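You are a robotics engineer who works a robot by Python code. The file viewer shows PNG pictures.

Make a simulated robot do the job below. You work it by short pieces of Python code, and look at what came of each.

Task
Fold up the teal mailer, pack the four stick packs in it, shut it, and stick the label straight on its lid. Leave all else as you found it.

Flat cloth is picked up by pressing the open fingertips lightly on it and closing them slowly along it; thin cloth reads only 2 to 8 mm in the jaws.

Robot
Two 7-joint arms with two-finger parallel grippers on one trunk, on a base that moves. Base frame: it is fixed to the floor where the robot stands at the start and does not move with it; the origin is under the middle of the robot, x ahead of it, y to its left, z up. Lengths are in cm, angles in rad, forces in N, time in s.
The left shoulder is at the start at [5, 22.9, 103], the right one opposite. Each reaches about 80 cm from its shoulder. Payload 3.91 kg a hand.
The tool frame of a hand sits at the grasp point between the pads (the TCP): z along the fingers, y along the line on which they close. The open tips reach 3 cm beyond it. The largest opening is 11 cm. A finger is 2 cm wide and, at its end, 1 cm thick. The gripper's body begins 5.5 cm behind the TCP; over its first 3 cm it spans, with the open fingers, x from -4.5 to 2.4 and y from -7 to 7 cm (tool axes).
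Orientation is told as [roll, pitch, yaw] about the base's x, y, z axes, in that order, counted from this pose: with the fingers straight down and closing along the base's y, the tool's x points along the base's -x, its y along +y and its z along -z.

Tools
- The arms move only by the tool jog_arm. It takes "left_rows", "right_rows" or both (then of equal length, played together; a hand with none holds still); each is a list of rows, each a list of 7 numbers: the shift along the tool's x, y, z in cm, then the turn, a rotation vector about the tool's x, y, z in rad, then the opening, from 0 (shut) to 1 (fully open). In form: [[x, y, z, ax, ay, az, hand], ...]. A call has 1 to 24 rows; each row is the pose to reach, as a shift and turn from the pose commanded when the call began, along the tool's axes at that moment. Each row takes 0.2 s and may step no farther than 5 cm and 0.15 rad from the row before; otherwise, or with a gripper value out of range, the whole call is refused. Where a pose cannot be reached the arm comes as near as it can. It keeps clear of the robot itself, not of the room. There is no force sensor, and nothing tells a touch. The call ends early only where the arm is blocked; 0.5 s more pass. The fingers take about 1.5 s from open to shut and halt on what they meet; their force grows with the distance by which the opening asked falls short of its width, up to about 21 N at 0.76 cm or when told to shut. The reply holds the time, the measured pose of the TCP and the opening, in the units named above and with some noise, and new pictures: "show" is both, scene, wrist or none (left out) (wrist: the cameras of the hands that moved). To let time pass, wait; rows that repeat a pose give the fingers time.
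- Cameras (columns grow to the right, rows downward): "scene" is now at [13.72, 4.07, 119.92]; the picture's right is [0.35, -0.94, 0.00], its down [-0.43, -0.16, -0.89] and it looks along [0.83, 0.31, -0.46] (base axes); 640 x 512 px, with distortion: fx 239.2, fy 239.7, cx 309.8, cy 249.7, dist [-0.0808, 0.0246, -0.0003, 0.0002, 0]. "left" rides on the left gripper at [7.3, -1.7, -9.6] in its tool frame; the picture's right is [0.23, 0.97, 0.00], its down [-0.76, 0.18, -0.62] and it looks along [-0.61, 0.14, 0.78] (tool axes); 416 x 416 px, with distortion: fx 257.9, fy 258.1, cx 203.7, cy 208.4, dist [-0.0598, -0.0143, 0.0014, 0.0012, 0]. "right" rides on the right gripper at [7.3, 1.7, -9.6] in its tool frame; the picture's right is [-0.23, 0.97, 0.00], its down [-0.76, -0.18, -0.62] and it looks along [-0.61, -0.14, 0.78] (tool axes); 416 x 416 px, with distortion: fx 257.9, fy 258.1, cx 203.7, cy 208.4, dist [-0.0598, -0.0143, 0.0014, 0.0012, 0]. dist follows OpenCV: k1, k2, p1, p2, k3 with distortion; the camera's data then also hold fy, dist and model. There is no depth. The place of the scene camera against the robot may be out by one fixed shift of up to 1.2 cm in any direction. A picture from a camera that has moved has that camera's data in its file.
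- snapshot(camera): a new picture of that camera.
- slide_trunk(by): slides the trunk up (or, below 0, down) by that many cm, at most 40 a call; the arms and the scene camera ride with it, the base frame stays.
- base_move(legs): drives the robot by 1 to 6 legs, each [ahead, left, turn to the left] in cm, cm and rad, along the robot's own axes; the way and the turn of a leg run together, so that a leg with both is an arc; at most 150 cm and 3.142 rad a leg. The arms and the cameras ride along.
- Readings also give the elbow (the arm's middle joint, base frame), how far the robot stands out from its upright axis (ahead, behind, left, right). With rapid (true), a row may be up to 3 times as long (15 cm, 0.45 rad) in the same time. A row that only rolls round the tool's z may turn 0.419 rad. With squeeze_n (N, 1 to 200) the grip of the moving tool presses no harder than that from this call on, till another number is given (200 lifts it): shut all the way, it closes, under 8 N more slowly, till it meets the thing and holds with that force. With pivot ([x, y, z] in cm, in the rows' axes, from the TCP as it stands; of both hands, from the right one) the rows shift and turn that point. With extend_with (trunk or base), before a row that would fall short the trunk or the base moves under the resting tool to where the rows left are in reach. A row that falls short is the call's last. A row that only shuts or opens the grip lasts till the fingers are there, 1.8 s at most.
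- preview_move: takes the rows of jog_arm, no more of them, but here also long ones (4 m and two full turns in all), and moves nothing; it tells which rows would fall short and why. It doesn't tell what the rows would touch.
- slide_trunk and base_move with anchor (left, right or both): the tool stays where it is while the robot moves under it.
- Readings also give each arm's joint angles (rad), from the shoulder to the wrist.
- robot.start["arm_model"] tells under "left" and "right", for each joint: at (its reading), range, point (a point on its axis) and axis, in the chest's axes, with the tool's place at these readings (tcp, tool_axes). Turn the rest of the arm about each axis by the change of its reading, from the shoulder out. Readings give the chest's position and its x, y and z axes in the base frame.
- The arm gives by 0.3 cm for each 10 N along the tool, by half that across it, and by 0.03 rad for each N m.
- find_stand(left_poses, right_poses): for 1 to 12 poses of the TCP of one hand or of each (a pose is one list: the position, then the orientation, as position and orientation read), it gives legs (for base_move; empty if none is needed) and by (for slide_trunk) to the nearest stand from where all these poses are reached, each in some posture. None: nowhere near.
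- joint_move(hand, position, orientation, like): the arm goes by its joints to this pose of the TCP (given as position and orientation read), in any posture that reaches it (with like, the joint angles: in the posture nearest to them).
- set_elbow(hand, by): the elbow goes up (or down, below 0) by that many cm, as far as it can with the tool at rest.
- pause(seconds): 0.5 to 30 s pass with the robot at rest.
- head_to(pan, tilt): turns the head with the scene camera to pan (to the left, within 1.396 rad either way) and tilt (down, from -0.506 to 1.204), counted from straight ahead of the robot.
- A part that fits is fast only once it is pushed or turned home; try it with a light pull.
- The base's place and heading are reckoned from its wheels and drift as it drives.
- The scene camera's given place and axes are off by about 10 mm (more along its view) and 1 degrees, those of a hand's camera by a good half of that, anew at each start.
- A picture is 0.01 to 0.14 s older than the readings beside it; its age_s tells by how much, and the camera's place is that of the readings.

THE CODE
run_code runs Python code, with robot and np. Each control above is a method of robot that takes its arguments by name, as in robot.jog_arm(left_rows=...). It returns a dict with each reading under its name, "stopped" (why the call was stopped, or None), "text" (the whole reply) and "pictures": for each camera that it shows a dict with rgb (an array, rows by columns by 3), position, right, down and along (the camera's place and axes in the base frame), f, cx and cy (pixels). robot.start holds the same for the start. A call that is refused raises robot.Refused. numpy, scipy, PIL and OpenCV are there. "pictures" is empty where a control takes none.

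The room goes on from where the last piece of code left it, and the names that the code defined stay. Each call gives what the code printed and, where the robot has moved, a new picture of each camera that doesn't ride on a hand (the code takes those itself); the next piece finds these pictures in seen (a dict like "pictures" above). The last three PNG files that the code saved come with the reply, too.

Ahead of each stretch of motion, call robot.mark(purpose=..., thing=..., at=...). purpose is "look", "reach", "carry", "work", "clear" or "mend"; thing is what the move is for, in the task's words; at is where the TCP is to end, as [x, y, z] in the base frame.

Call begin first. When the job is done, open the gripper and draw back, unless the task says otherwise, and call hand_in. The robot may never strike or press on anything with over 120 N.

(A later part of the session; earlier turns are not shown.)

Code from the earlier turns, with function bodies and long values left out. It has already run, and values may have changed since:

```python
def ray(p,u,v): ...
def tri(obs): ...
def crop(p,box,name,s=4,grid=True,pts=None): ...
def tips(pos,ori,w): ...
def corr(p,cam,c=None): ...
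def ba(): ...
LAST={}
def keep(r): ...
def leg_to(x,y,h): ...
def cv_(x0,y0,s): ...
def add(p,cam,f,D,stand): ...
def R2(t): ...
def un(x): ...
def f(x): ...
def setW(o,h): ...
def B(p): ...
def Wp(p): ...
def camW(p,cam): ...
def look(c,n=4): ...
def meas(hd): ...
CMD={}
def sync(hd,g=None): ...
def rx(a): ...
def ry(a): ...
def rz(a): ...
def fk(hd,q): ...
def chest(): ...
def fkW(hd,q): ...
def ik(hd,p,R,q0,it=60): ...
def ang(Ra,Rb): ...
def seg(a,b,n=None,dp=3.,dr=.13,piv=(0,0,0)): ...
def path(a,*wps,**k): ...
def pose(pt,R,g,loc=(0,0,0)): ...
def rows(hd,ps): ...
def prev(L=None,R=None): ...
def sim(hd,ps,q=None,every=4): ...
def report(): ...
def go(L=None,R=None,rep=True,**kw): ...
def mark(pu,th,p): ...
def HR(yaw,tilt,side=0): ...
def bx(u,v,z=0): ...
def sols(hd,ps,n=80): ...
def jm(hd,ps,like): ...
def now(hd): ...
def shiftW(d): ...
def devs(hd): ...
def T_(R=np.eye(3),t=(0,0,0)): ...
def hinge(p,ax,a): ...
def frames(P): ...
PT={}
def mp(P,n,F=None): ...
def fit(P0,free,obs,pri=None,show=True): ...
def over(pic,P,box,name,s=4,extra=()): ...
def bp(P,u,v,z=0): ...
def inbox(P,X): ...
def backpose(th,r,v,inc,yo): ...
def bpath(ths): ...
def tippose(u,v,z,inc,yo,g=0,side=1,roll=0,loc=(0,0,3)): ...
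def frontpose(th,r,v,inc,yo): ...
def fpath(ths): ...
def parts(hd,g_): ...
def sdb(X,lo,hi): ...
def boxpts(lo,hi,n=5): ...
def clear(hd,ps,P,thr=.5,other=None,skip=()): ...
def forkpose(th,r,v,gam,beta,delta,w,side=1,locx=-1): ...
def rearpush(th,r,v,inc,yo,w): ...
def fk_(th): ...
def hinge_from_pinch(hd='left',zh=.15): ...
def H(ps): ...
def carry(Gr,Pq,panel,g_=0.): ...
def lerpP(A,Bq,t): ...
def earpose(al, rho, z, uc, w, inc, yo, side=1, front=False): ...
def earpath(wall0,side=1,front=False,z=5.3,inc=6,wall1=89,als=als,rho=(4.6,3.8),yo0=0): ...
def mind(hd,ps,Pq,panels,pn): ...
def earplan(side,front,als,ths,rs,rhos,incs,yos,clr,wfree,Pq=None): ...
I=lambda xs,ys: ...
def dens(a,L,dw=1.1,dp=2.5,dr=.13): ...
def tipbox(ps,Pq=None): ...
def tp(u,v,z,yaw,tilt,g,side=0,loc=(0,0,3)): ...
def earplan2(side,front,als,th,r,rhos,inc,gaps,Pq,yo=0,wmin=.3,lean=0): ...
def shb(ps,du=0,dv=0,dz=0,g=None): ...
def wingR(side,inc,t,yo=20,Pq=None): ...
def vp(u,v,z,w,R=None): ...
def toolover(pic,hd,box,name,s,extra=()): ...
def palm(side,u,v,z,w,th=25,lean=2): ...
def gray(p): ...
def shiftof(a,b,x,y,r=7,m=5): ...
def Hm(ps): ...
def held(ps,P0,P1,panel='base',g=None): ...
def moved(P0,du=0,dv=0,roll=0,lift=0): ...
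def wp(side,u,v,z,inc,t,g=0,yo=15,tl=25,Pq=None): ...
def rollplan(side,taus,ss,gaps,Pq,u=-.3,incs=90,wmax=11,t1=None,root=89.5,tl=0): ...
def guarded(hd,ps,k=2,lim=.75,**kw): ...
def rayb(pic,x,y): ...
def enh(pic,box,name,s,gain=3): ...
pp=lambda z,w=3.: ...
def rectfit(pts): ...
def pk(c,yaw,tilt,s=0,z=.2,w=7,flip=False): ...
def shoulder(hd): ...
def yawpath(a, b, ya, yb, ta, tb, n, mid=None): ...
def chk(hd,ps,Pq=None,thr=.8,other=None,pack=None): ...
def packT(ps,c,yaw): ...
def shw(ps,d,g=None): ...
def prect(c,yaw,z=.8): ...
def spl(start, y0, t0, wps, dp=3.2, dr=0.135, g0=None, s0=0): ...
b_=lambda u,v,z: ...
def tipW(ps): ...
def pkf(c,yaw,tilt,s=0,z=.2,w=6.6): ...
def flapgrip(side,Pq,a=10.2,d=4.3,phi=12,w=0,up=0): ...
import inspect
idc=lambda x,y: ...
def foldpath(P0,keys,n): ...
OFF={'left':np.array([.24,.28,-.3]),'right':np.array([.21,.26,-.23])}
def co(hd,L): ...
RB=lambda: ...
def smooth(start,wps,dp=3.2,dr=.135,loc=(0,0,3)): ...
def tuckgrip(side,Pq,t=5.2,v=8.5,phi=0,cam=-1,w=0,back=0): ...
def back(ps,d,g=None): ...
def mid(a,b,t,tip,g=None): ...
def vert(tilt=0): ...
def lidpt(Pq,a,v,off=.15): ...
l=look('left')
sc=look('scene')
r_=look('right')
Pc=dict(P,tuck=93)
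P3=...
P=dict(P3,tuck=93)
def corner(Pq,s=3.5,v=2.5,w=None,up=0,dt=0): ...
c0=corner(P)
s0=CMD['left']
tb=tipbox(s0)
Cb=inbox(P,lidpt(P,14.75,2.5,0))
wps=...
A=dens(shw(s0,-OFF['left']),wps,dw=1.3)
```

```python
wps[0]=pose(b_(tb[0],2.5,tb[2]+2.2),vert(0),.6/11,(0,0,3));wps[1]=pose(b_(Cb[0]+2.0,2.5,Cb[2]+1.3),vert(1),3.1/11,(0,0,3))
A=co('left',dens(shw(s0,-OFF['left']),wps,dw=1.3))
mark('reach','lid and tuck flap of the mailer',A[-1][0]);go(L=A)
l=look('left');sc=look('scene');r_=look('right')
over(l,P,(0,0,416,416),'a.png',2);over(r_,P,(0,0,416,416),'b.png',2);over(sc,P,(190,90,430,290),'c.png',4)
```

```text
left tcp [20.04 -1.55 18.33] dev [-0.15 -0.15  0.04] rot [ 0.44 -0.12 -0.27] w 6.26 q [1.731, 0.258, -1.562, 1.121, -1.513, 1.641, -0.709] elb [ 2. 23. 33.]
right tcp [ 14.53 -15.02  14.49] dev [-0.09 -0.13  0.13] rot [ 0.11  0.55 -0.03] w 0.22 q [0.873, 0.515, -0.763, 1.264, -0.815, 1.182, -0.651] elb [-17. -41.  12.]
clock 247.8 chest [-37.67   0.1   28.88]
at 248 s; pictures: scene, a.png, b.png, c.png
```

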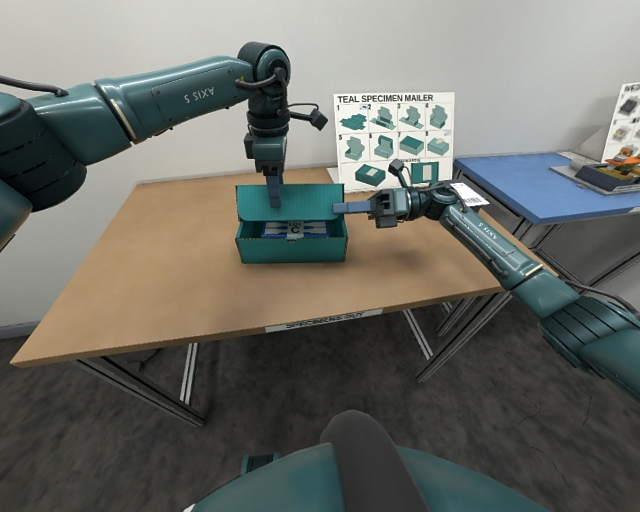

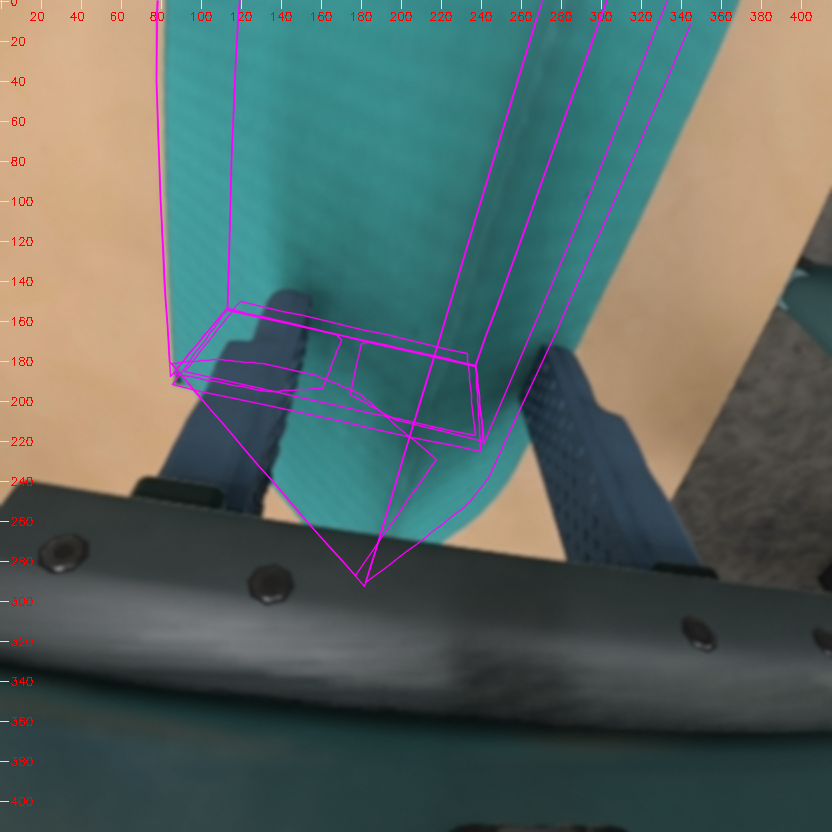

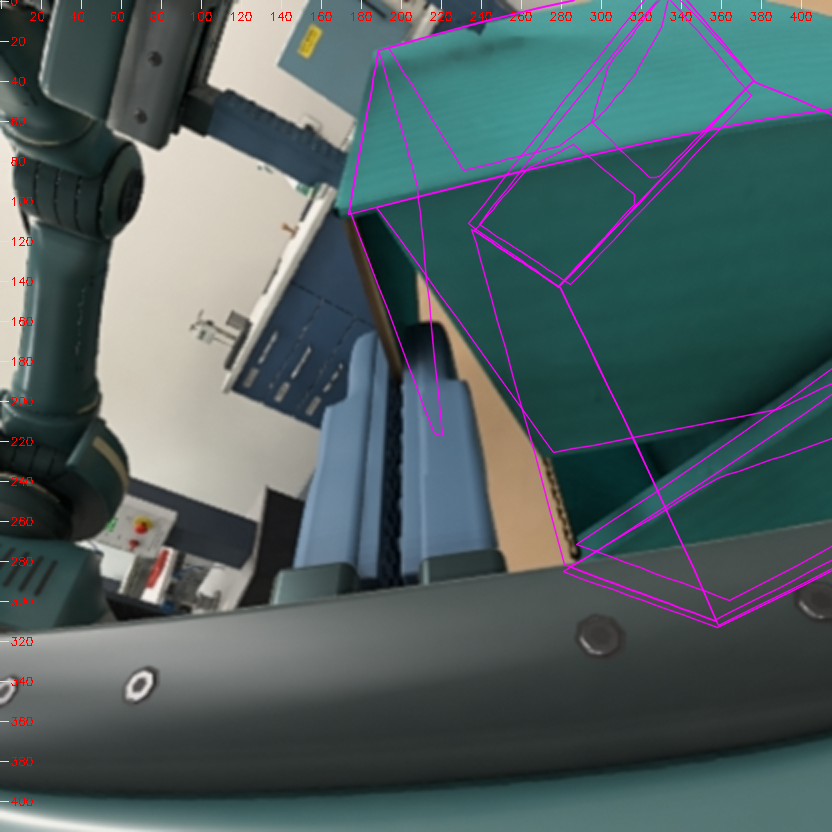

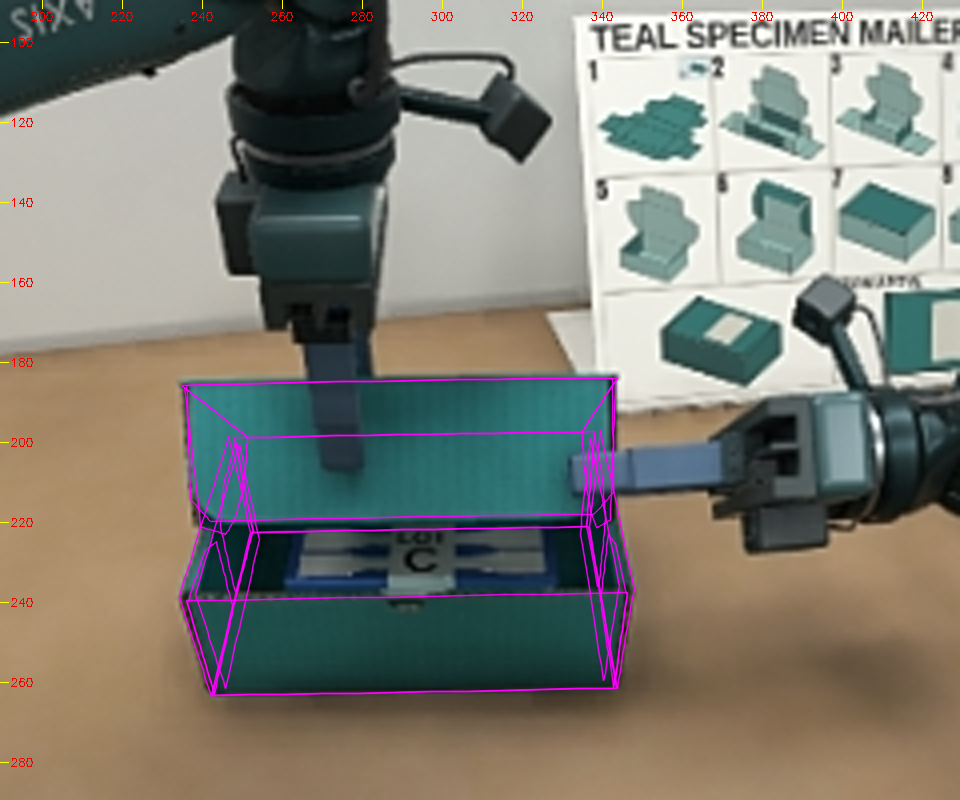

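```python
im=l['rgb'].astype(float)
def edge_x(pic,y,x0,x1,ch=0):
    row=pic['rgb'][y-1:y+2,x0:x1,ch].astype(float).mean(0);d=np.abs(np.diff(row));i=d.argmax();w=d[max(0,i-3):i+4];return x0+.5+(np.arange(max(0,i-3),max(0,i-3)+len(w))@w)/w.sum()
def edge_y(pic,x,y0,y1,ch=0):
    row=pic['rgb'][y0:y1,x-1:x+2,ch].astype(float).mean(1);d=np.abs(np.diff(row));i=d.argmax();w=d[max(0,i-2):i+3];return y0+.5+(np.arange(max(0,i-2),max(0,i-2)+len(w))@w)/w.sum()
def uzline(pic,x,y,Pq=None):
    Pq=Pq or P;o=inbox(Pq,np.array(pic['position']));d=inbox(Pq,np.array(pic['position'])+ray(pic,x,y))-o;return o,d
def uzx(a,b):
    (o1,d1),(o2,d2)=a,b;t=np.linalg.solve(np.c_[d1[[0,2]],-d2[[0,2]]],(o2-o1)[[0,2]]);return (o1+d1*t[0]).round(2),(o2+d2*t[1]).round(2)
for y in (10,60,110,150):
    x=edge_x(l,y,285,400);print('tip',y,round(x,1),uzx(uzline(l,x,y),uzline(sc,300,edge_y(sc,310,214,224,1))))
print(edge_y(sc,310,214,224,1),edge_y(sc,310,178,190))
crop(l,(120,0,400,280),'a.png',3.5)
e=l['rgb'][...,1].astype(float);print(np.round(e[58:63,235:300].mean(0)))
```

```text
tip 10 365.2 (array([-8.  , -6.51, 12.71]), array([-8.  , -2.02, 12.71]))
tip 60 342.6 (array([-7.98, -4.11, 12.7 ]), array([-7.98, -2.02, 12.7 ]))
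tip 110 319.2 (array([-7.99, -1.42, 12.7 ]), array([-7.99, -2.02, 12.7 ]))
tip 150 299.4 (array([-7.98,  1.14, 12.69]), array([-7.98, -2.02, 12.69]))
219.4485294117647 183.26439790575915
[125. 124. 124. 123. 123. 122. 122. 122. 121. 120. 119. 118. 117. 116. 115. 113. 111. 110. 108. 106. 105. 103. 102. 103. 104. 105. 106. 107. 105.
 102. 100. 100. 100. 101. 101. 102. 104. 105. 106. 107. 108. 108. 108. 109. 109. 110. 110. 111. 112. 112. 112. 113. 112. 113. 113. 114. 115. 116.
 116. 117. 118. 119. 120. 121. 122.]
at 248 s; pictures: a.png
```

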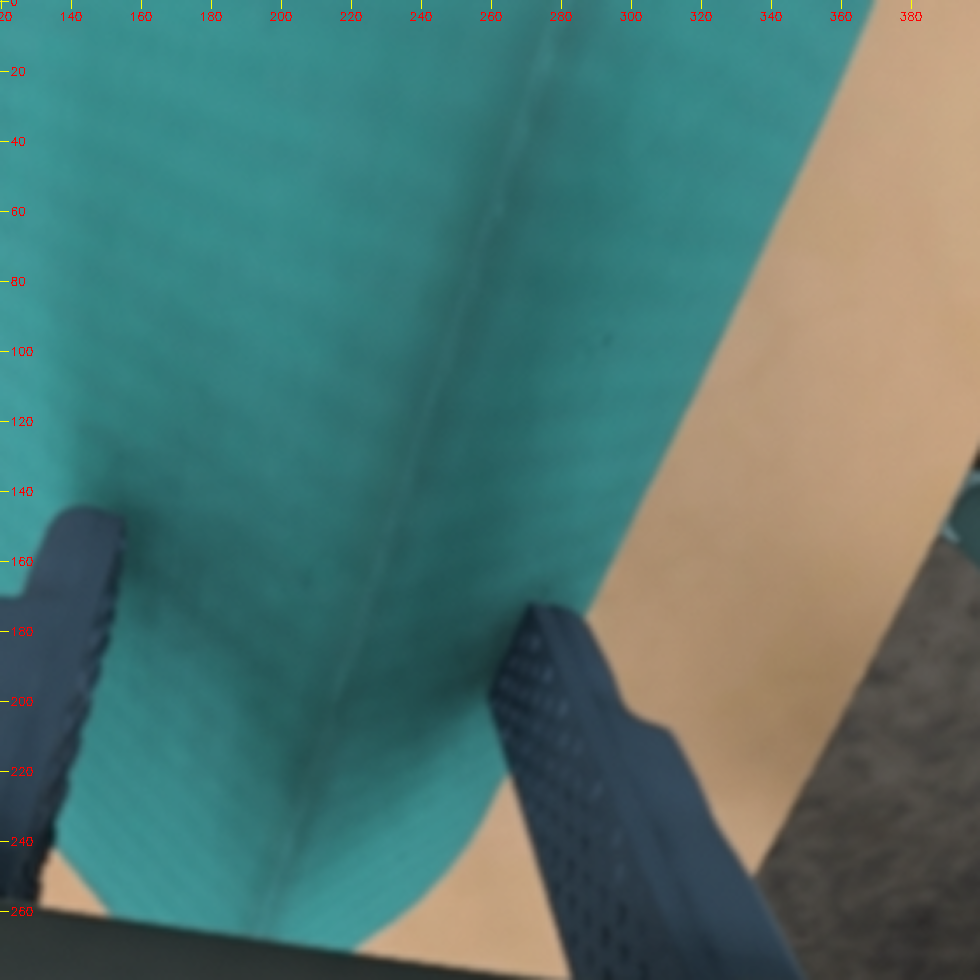

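```python
for x,y in((277,10),(262,60),(243,115),(216,198)): print('ridge',uzx(uzline(l,x,y),uzline(sc,310,183.3)),uzx(uzline(l,x,y),uzline(r_,177,66))[0])
print('ridge sc/r',uzx(uzline(sc,310,183.3),uzline(r_,168,103)))
for y in (10,60,110): 
    x=edge_x(l,y,60,100);o,d=uzline(l,x,y);print('hinge',x,(o+d*(8.0-o[2])/d[2]).round(2))
o,d=uzline(sc,310,237.0);print('frontwall',(o+d*(7.9-o[2])/d[2]).round(2))
print('model',inbox(P,lidpt(P,14.75,0,0)),inbox(P,lidpt(P,0,0,0)),inbox(P,mp(P,'tkM')),inbox(P,mp(P,'fwL')))
for hd in('left','right'): print(hd,tipbox(meas(hd)+(0,)))
Rr=meas('right')[1];print('right x axis in box',RB().T@Rr[:,0],'y',RB().T@Rr[:,1])
```

```text
ridge (array([-3.14, -5.  , 17.95]), array([-3.14, -4.13, 17.95])) [-3.18 -5.02 17.7 ]
ridge (array([-3.17, -3.53, 17.96]), array([-3.17, -4.13, 17.96])) [-3.22 -3.5  17.69]
ridge (array([-3.13, -1.59, 17.94]), array([-3.13, -4.13, 17.94])) [-3.17 -1.52 17.7 ]
ridge (array([-3.11,  2.4 , 17.93]), array([-3.11, -4.13, 17.93])) [-3.15  2.55 17.71]
ridge sc/r (array([-2.88, -4.14, 17.8 ]), array([ -2.88, -10.99,  17.8 ]))
hinge 81.7910447761194 [ 7.57 -2.99  8.  ]
hinge 81.62561576354679 [7.59 0.18 8.  ]
hinge 82.6751269035533 [7.63 3.87 8.  ]
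frontwall [-7.83 -4.01  7.9 ]
model [-2.91  0.   17.58] [ 8.   -0.    7.65] [-7.22  0.   12.32] [-7.93 11.8   7.61]
left [-2.77  2.82 15.14]
right [-6.45 -8.37 14.13]
right x axis in box [0.67 0.06 0.74] y [ 0.74 -0.01 -0.67]
at 248 s; pictures: none, as the robot has not moved
```

```python
a=shb(CMD['left'],-.25,0,0,5.15/11)
mark('work','lid and tuck flap of the mailer',a[0]);go(L=[shb(CMD['left'],-.25,0,0,5.9/11),a])
l=look('left');sc=look('scene');r_=look('right')
crop(l,(100,60,340,290),'a.png',4);crop(r_,(100,0,366,300),'b.png',3)
```

```text
left tcp [19.73 -1.51 18.55] dev [-0.22 -0.15  0.26] rot [ 0.22 -0.09 -0.27] w 5.21 q [1.735, 0.264, -1.559, 1.131, -1.511, 1.644, -0.703] elb [ 1. 23. 34.]
right tcp [ 14.53 -15.01  14.48] dev [-0.09 -0.12  0.12] rot [ 0.18  0.43 -0.05] w 0.22 q [0.871, 0.515, -0.763, 1.265, -0.815, 1.18, -0.651] elb [-17. -41.  12.]
clock 248.4 chest [-37.68   0.1   28.88]
at 248 s; pictures: scene, a.png, b.png
```

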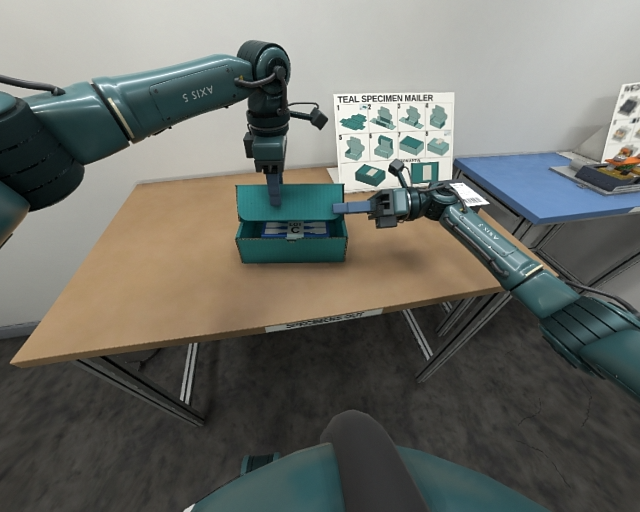

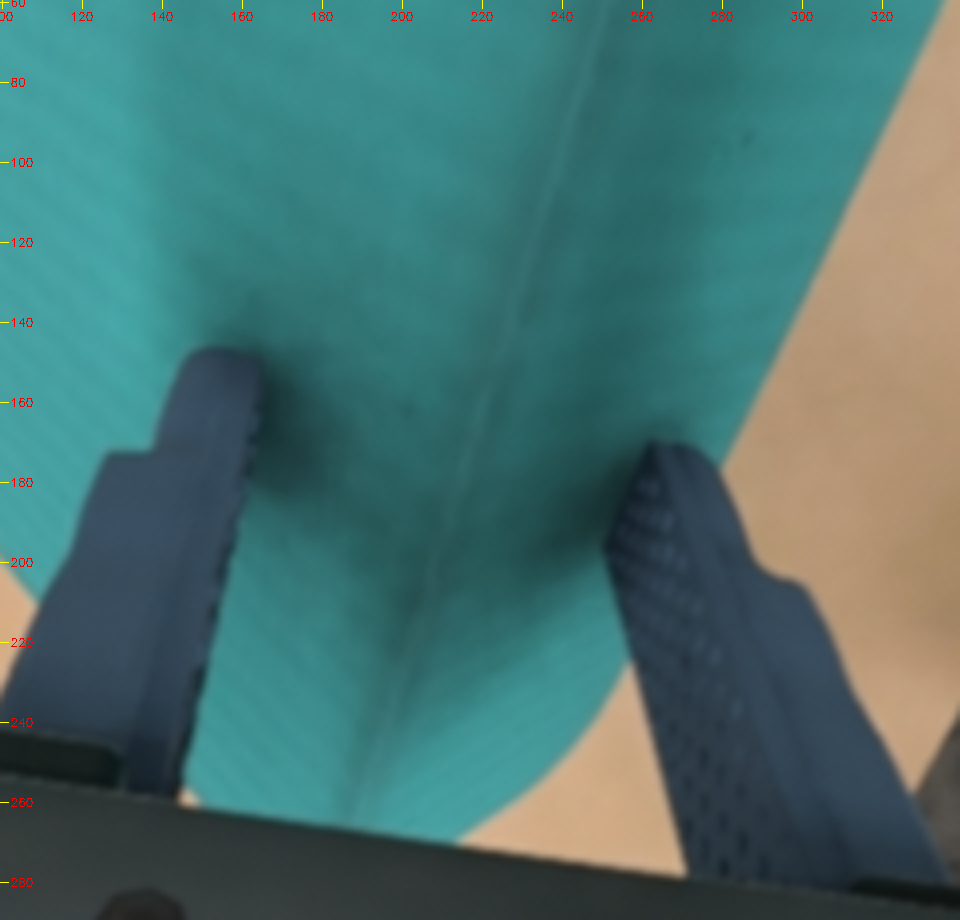

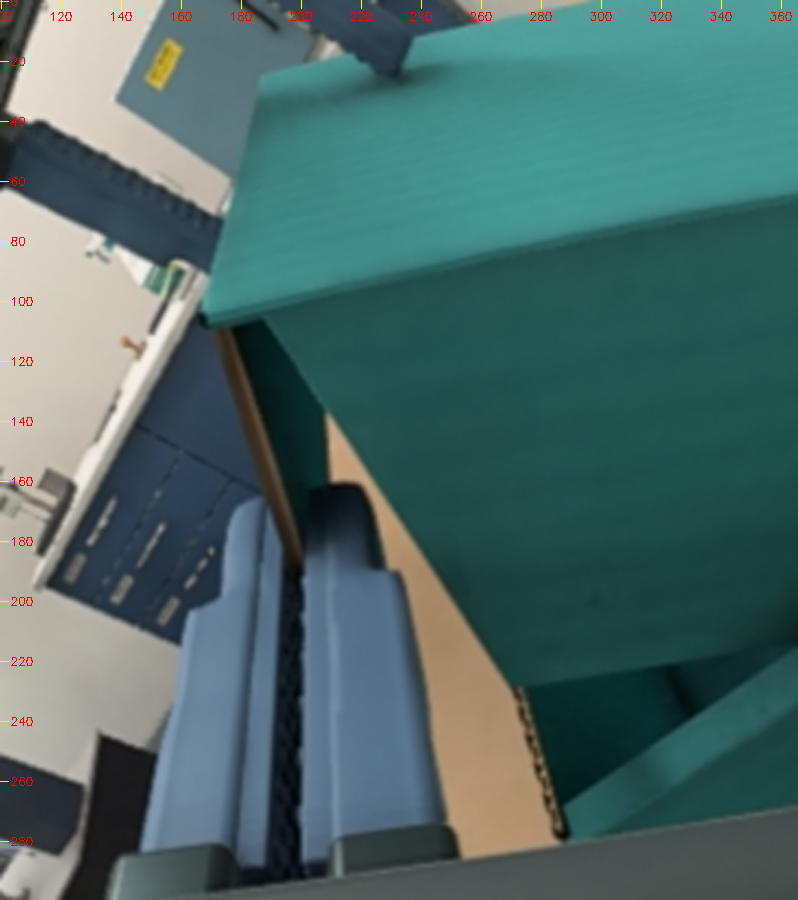

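```python
a=shb(CMD['left'],0,0,-.12,4.8/11)
go(L=[a])
l=look('left');r_=look('right')
crop(l,(100,60,340,290),'a.png',4);crop(r_,(100,0,366,300),'b.png',3)
```

```text
left tcp [19.69 -1.52 18.58] dev [-0.25 -0.16  0.41] rot [ 0.23 -0.38 -0.39] w 4.99 q [1.735, 0.265, -1.559, 1.136, -1.513, 1.641, -0.702] elb [ 1. 23. 34.]
right tcp [ 14.52 -15.01  14.43] dev [-0.1  -0.13  0.07] rot [ 0.13  0.26 -0.15] w 0.22 q [0.871, 0.515, -0.763, 1.265, -0.817, 1.18, -0.654] elb [-17. -41.  12.]
clock 249.0 chest [-37.71   0.1   28.88]
at 249 s; pictures: scene, a.png, b.png
```

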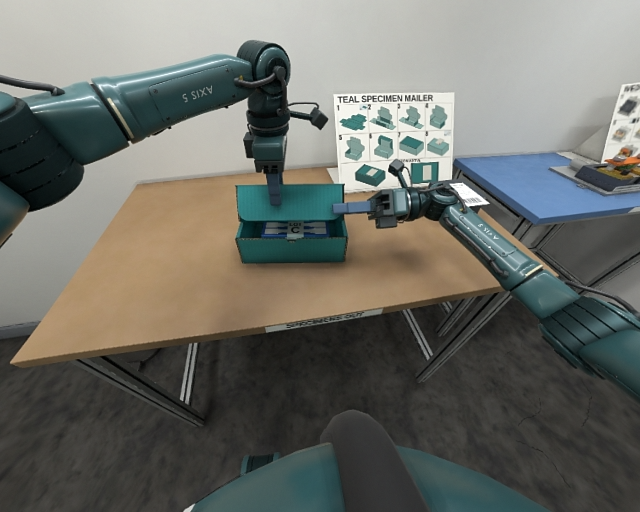

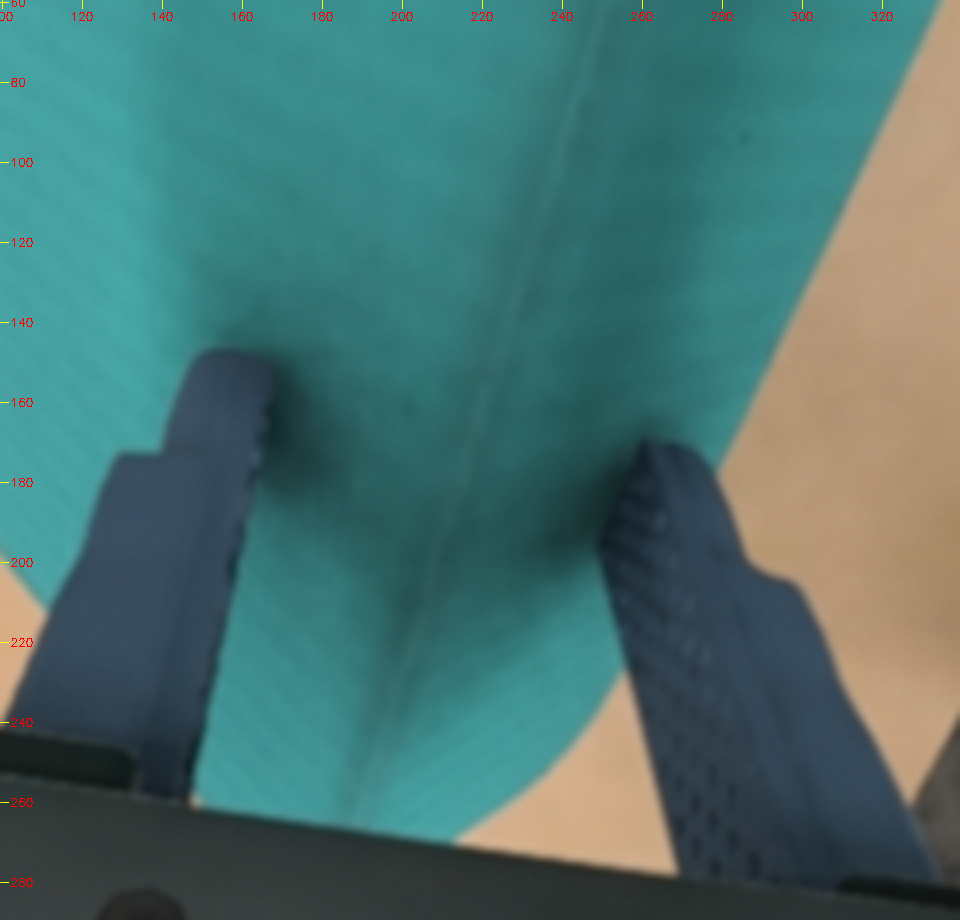

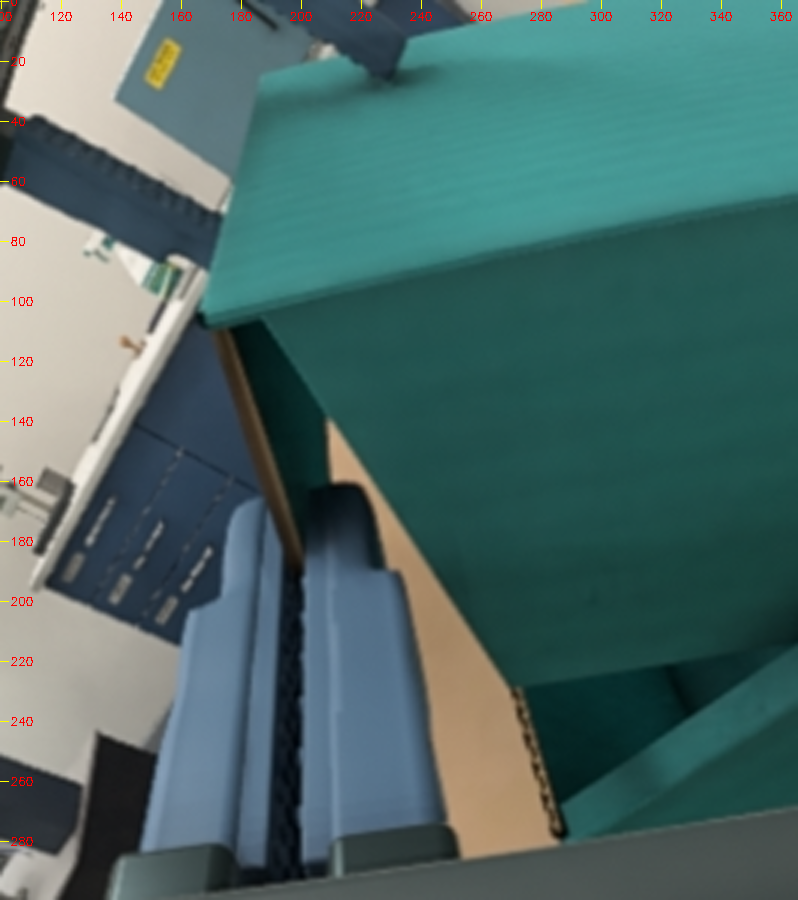

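```python
s0=CMD['right'];o=shw(s0,(0,0,0),.8/11)
R=[o,back(o,1.3),back(o,3.0),shb(back(o,5.2),-.6,0,-.5,1.3/11),shb(back(o,7),-1.5,0,-1.3,2/11)]
print(chk('right',R[3:],P,.8))
mark('clear','tuck flap of the mailer',R[-1][0]);go(R=R)
l=look('left');sc=look('scene');r_=look('right')
crop(l,(100,60,340,290),'a.png',4);over(r_,dict(P,tuck=91),(0,0,416,416),'b.png',2.4);over(sc,dict(P,tuck=91),(210,150,380,280),'c.png',6)
```

```text
0
left tcp [19.69 -1.67 18.52] dev [-0.26 -0.31  0.35] rot [ 0.31 -0.22 -0.22] w 4.89 q [1.733, 0.265, -1.56, 1.136, -1.511, 1.641, -0.7] elb [ 1. 23. 34.]
right tcp [ 12.2  -21.69  13.68] dev [-0.1  -0.09  0.25] rot [-0.29  0.35 -0.22] w 2.03 q [0.812, 0.648, -0.7, 1.281, -0.754, 1.29, -0.7] elb [-20. -44.  12.]
clock 250.9 chest [-37.72   0.12  28.88]
at 251 s; pictures: scene, a.png, b.png, c.png
```

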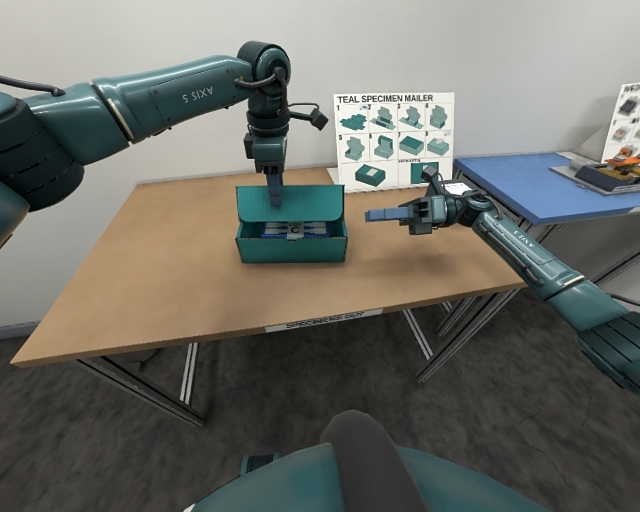

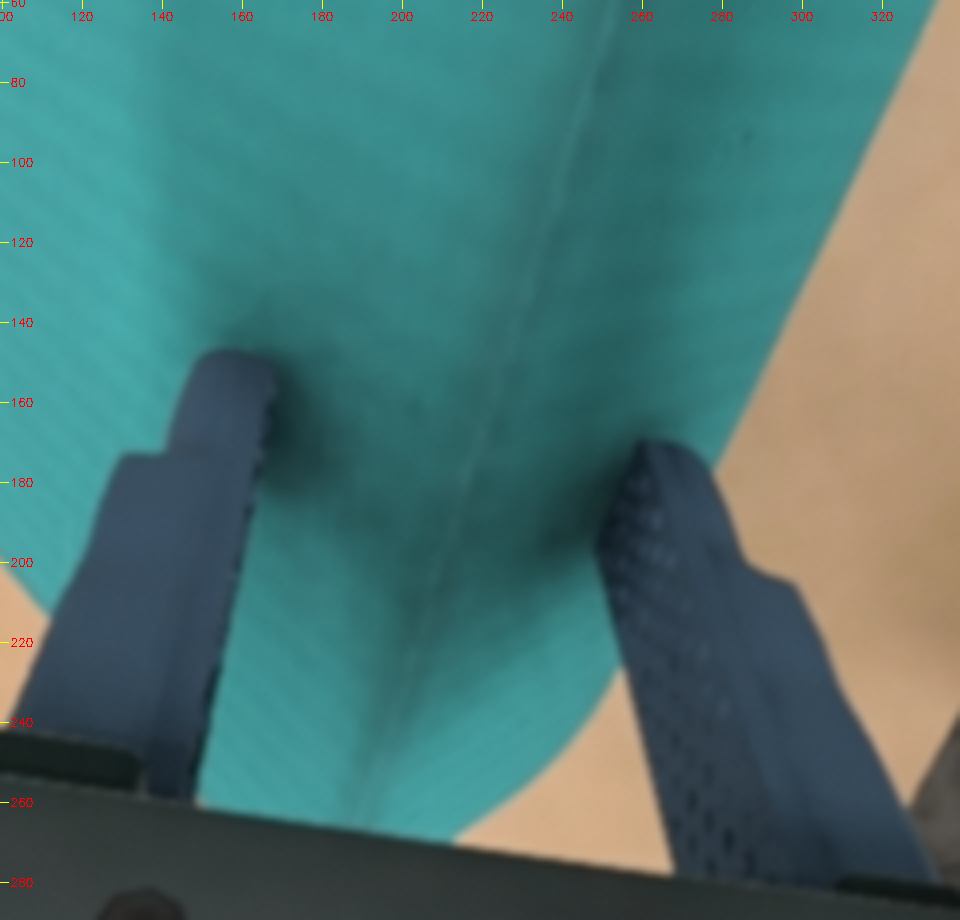

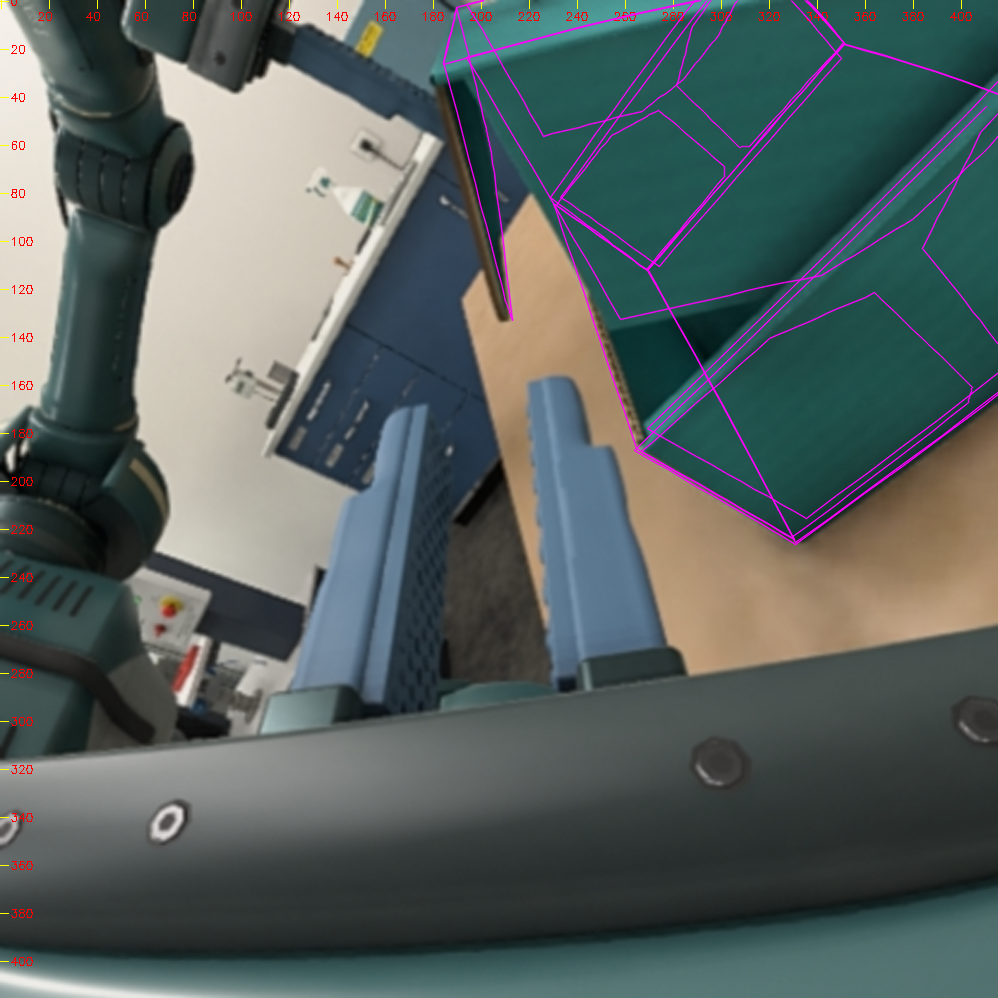

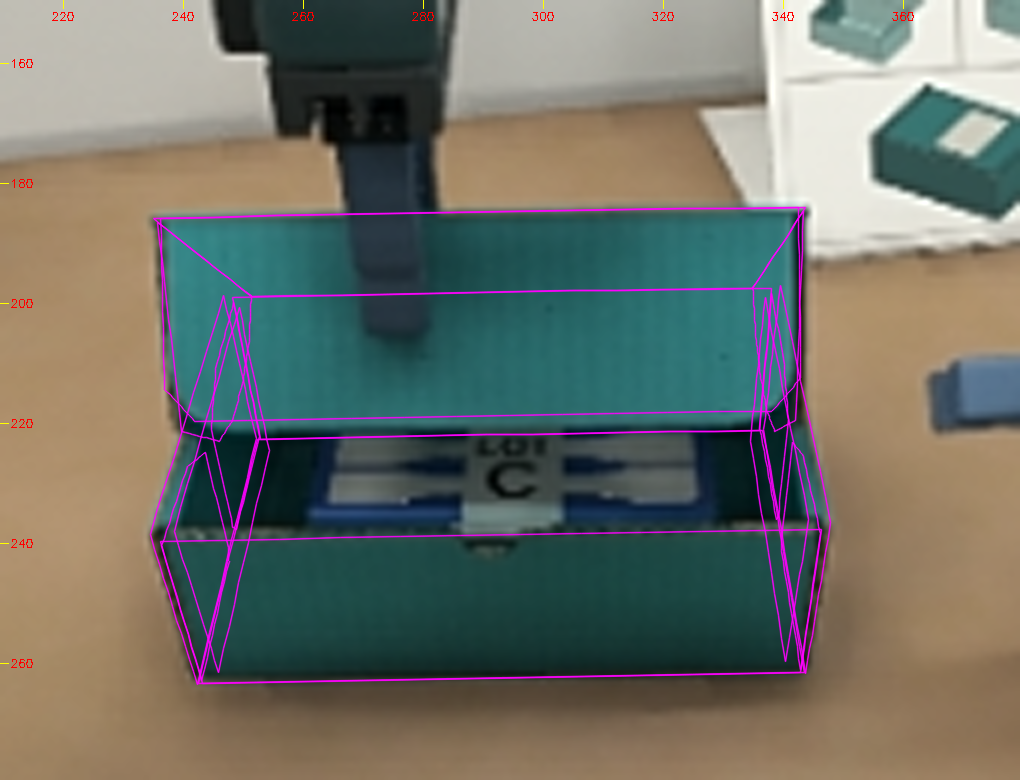

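```python
P=dict(P,tuck=91,lid=50)
S_=3.34;c0=corner(P,S_);REL=np.linalg.inv(Hm(c0))@Hm(CMD['left']);print(REL.round(2))
Rrel=c0[1].T@CMD['left'][1];dW=CMD['left'][0]-pose(tipW(c0),CMD['left'][1],0,(0,0,3))[0];print(dW)
def cpose(Pq,w):
    c=corner(Pq,S_);return pose(tipW(c)+dW,c[1]@Rrel,w/11,(0,0,3))
seq=[(51,98,4.8),(53,105,4.49),(55.5,112,4.18),(58.5,112,3.87),(61,112,3.87)]
L=[cpose(dict(P,lid=a,tuck=b),w) for a,b,w in seq]
for a,b in zip([CMD['left']]+L,L): print(tipbox(b).round(2),round(np.degrees(ang(a[1],b[1])),1))
Pc=dict(P,lid=61,tuck=112);print(inbox(P,mp(Pc,'tkM')));sim('left',L)
mark('work','lid and tuck flap of the mailer',L[-1][0]);go(L=L)
l=look('left');sc=look('scene');r_=look('right')
over(l,Pc,(0,0,416,416),'a.png',2);over(r_,Pc,(100,0,416,300),'b.png',3);over(sc,Pc,(210,150,380,280),'c.png',6)
```

```text
[[ 1.    0.   -0.   -0.47]
 [ 0.    1.   -0.    0.03]
 [-0.    0.    1.    0.17]
 [ 0.    0.    0.    1.  ]]
[ 0.07  0.46 -0.17]
[-2.86  2.97 14.66] 4.5
[-2.93  2.97 14.17] 5.5
[-3.02  2.97 13.62] 6.0
[-3.32  2.97 13.04] 3.0
[-3.56  2.97 12.54] 2.5
[-5.71 -0.    8.41]
0 err 0.000 [ 1.72  0.31 -1.57  1.24 -1.57  1.58 -0.64] elb [ 1. 25. 34.] wr [17. -1. 37.]
4 err 0.000 [ 1.71  0.45 -1.64  1.62 -1.86  1.39 -0.36] elb [ 1. 29. 33.] wr [10.  0. 33.]
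left tcp [18.01 -1.43 15.68] dev [-0.21 -0.33  0.24] rot [ 0.24  0.04 -0.39] w 3.82 q [1.721, 0.44, -1.655, 1.62, -1.854, 1.381, -0.356] elb [ 1. 29. 33.]
right tcp [ 12.21 -21.67  13.68] dev [-0.09 -0.08  0.25] rot [-0.29  0.35 -0.22] w 2.03 q [0.808, 0.644, -0.702, 1.274, -0.756, 1.292, -0.709] elb [-20. -44.  13.]
clock 252.3 chest [-37.75   0.    29.15]
at 252 s; pictures: scene, a.png, b.png, c.png
```

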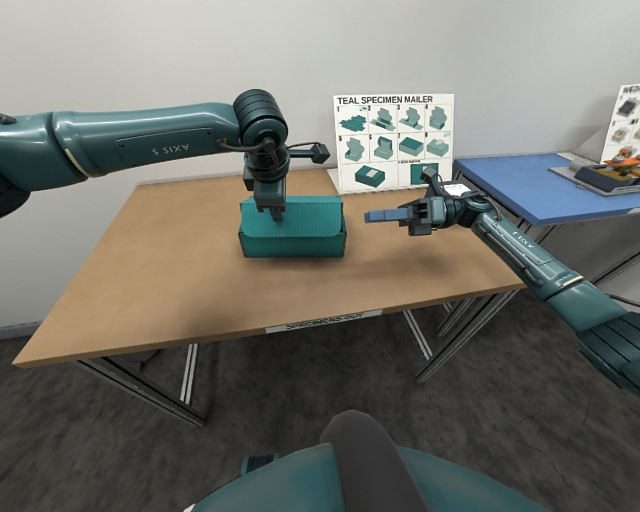

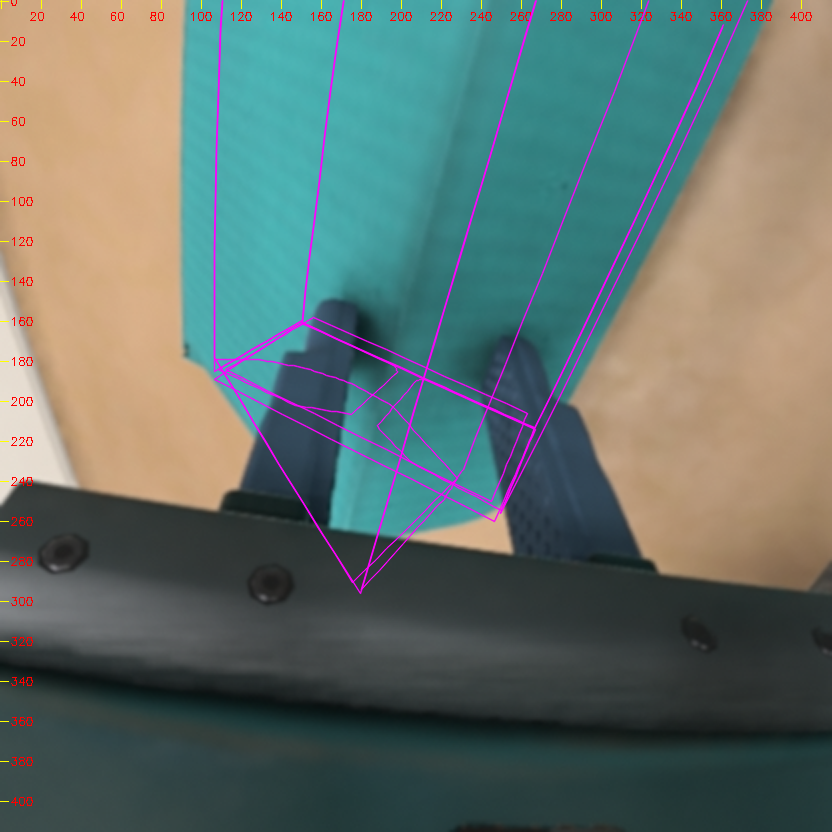

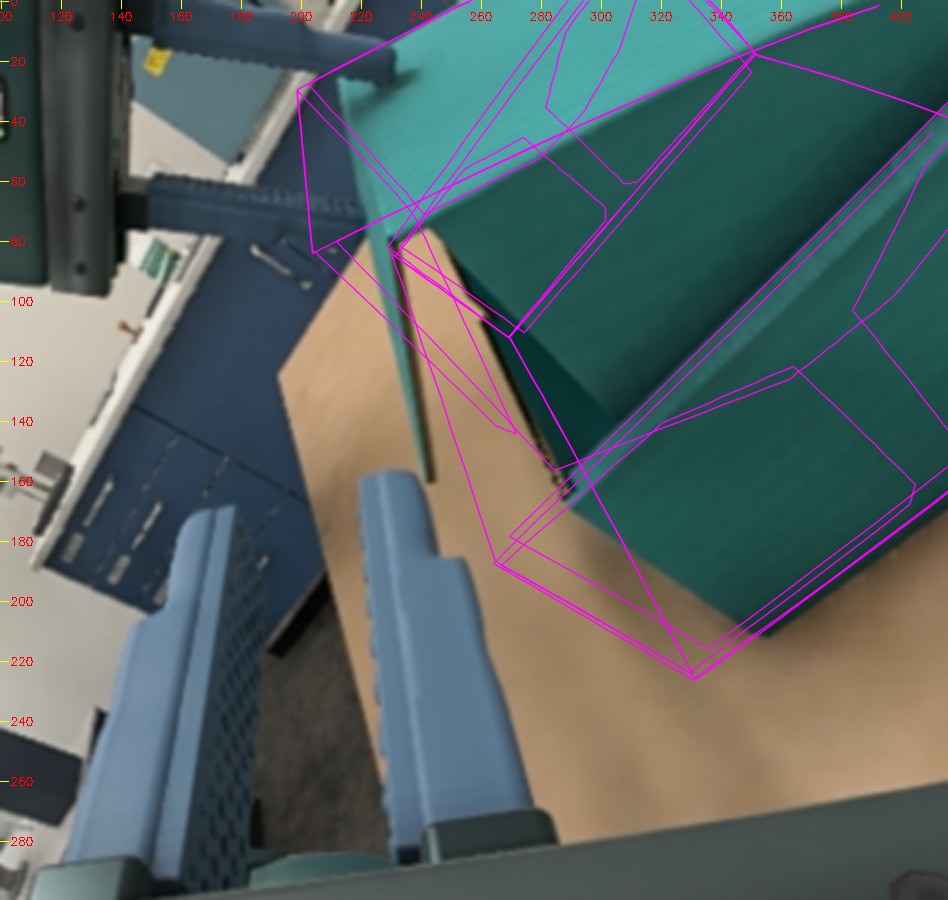

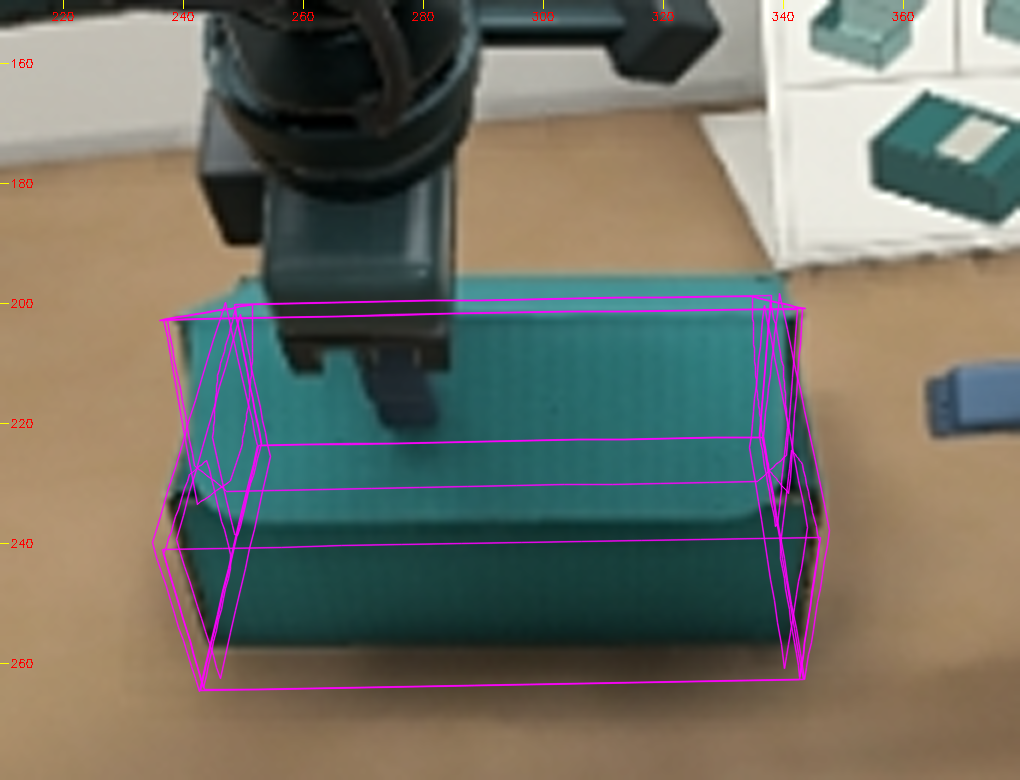

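```python
print(LAST['text'] if 'text' in LAST else LAST)
crop(sc,(225,185,360,270),'a.png',8);crop(r_,(190,0,416,230),'b.png',4.5);crop(sc,(0,256,640,512),'c.png',2)
```

```text
clock: 252.3
left_position: [76.21, 17.36, 101.78]
left_orientation: [-0.447, -0.004, 1.157]
left_gripper_width: 3.82
left_joint angles: [1.721, 0.44, -1.655, 1.62, -1.854, 1.381, -0.356]
left_elbow: [67.23, 50.62, 119.32]
right_position: [65.56, -0.81, 99.78]
right_orientation: [-1.484, 0.838, 2.832]
right_gripper_width: 2.03
right_joint angles: [0.808, 0.644, -0.702, 1.274, -0.756, 1.292, -0.709]
right_elbow: [28.82, -14.19, 98.92]
left joints allow a turn about the tool's z of: [2.618, -3.84]
trunk travel left (down, up): [-37.0, 13.3]
robot x, y, heading: [22.86, 32.52, -0.409]
stands out: [61.8, 29.5, 40.4, 47.7]
chest position: [22.55, 32.6, 115.25]
chest axes: [[0.9167, -0.3995, 0.0005], [0.3995, 0.9167, 0.0], [-0.0005, 0.0002, 1.0]]
head pan, tilt: [0.0, 0.75]
at 252 s; pictures: a.png, b.png, c.png
```

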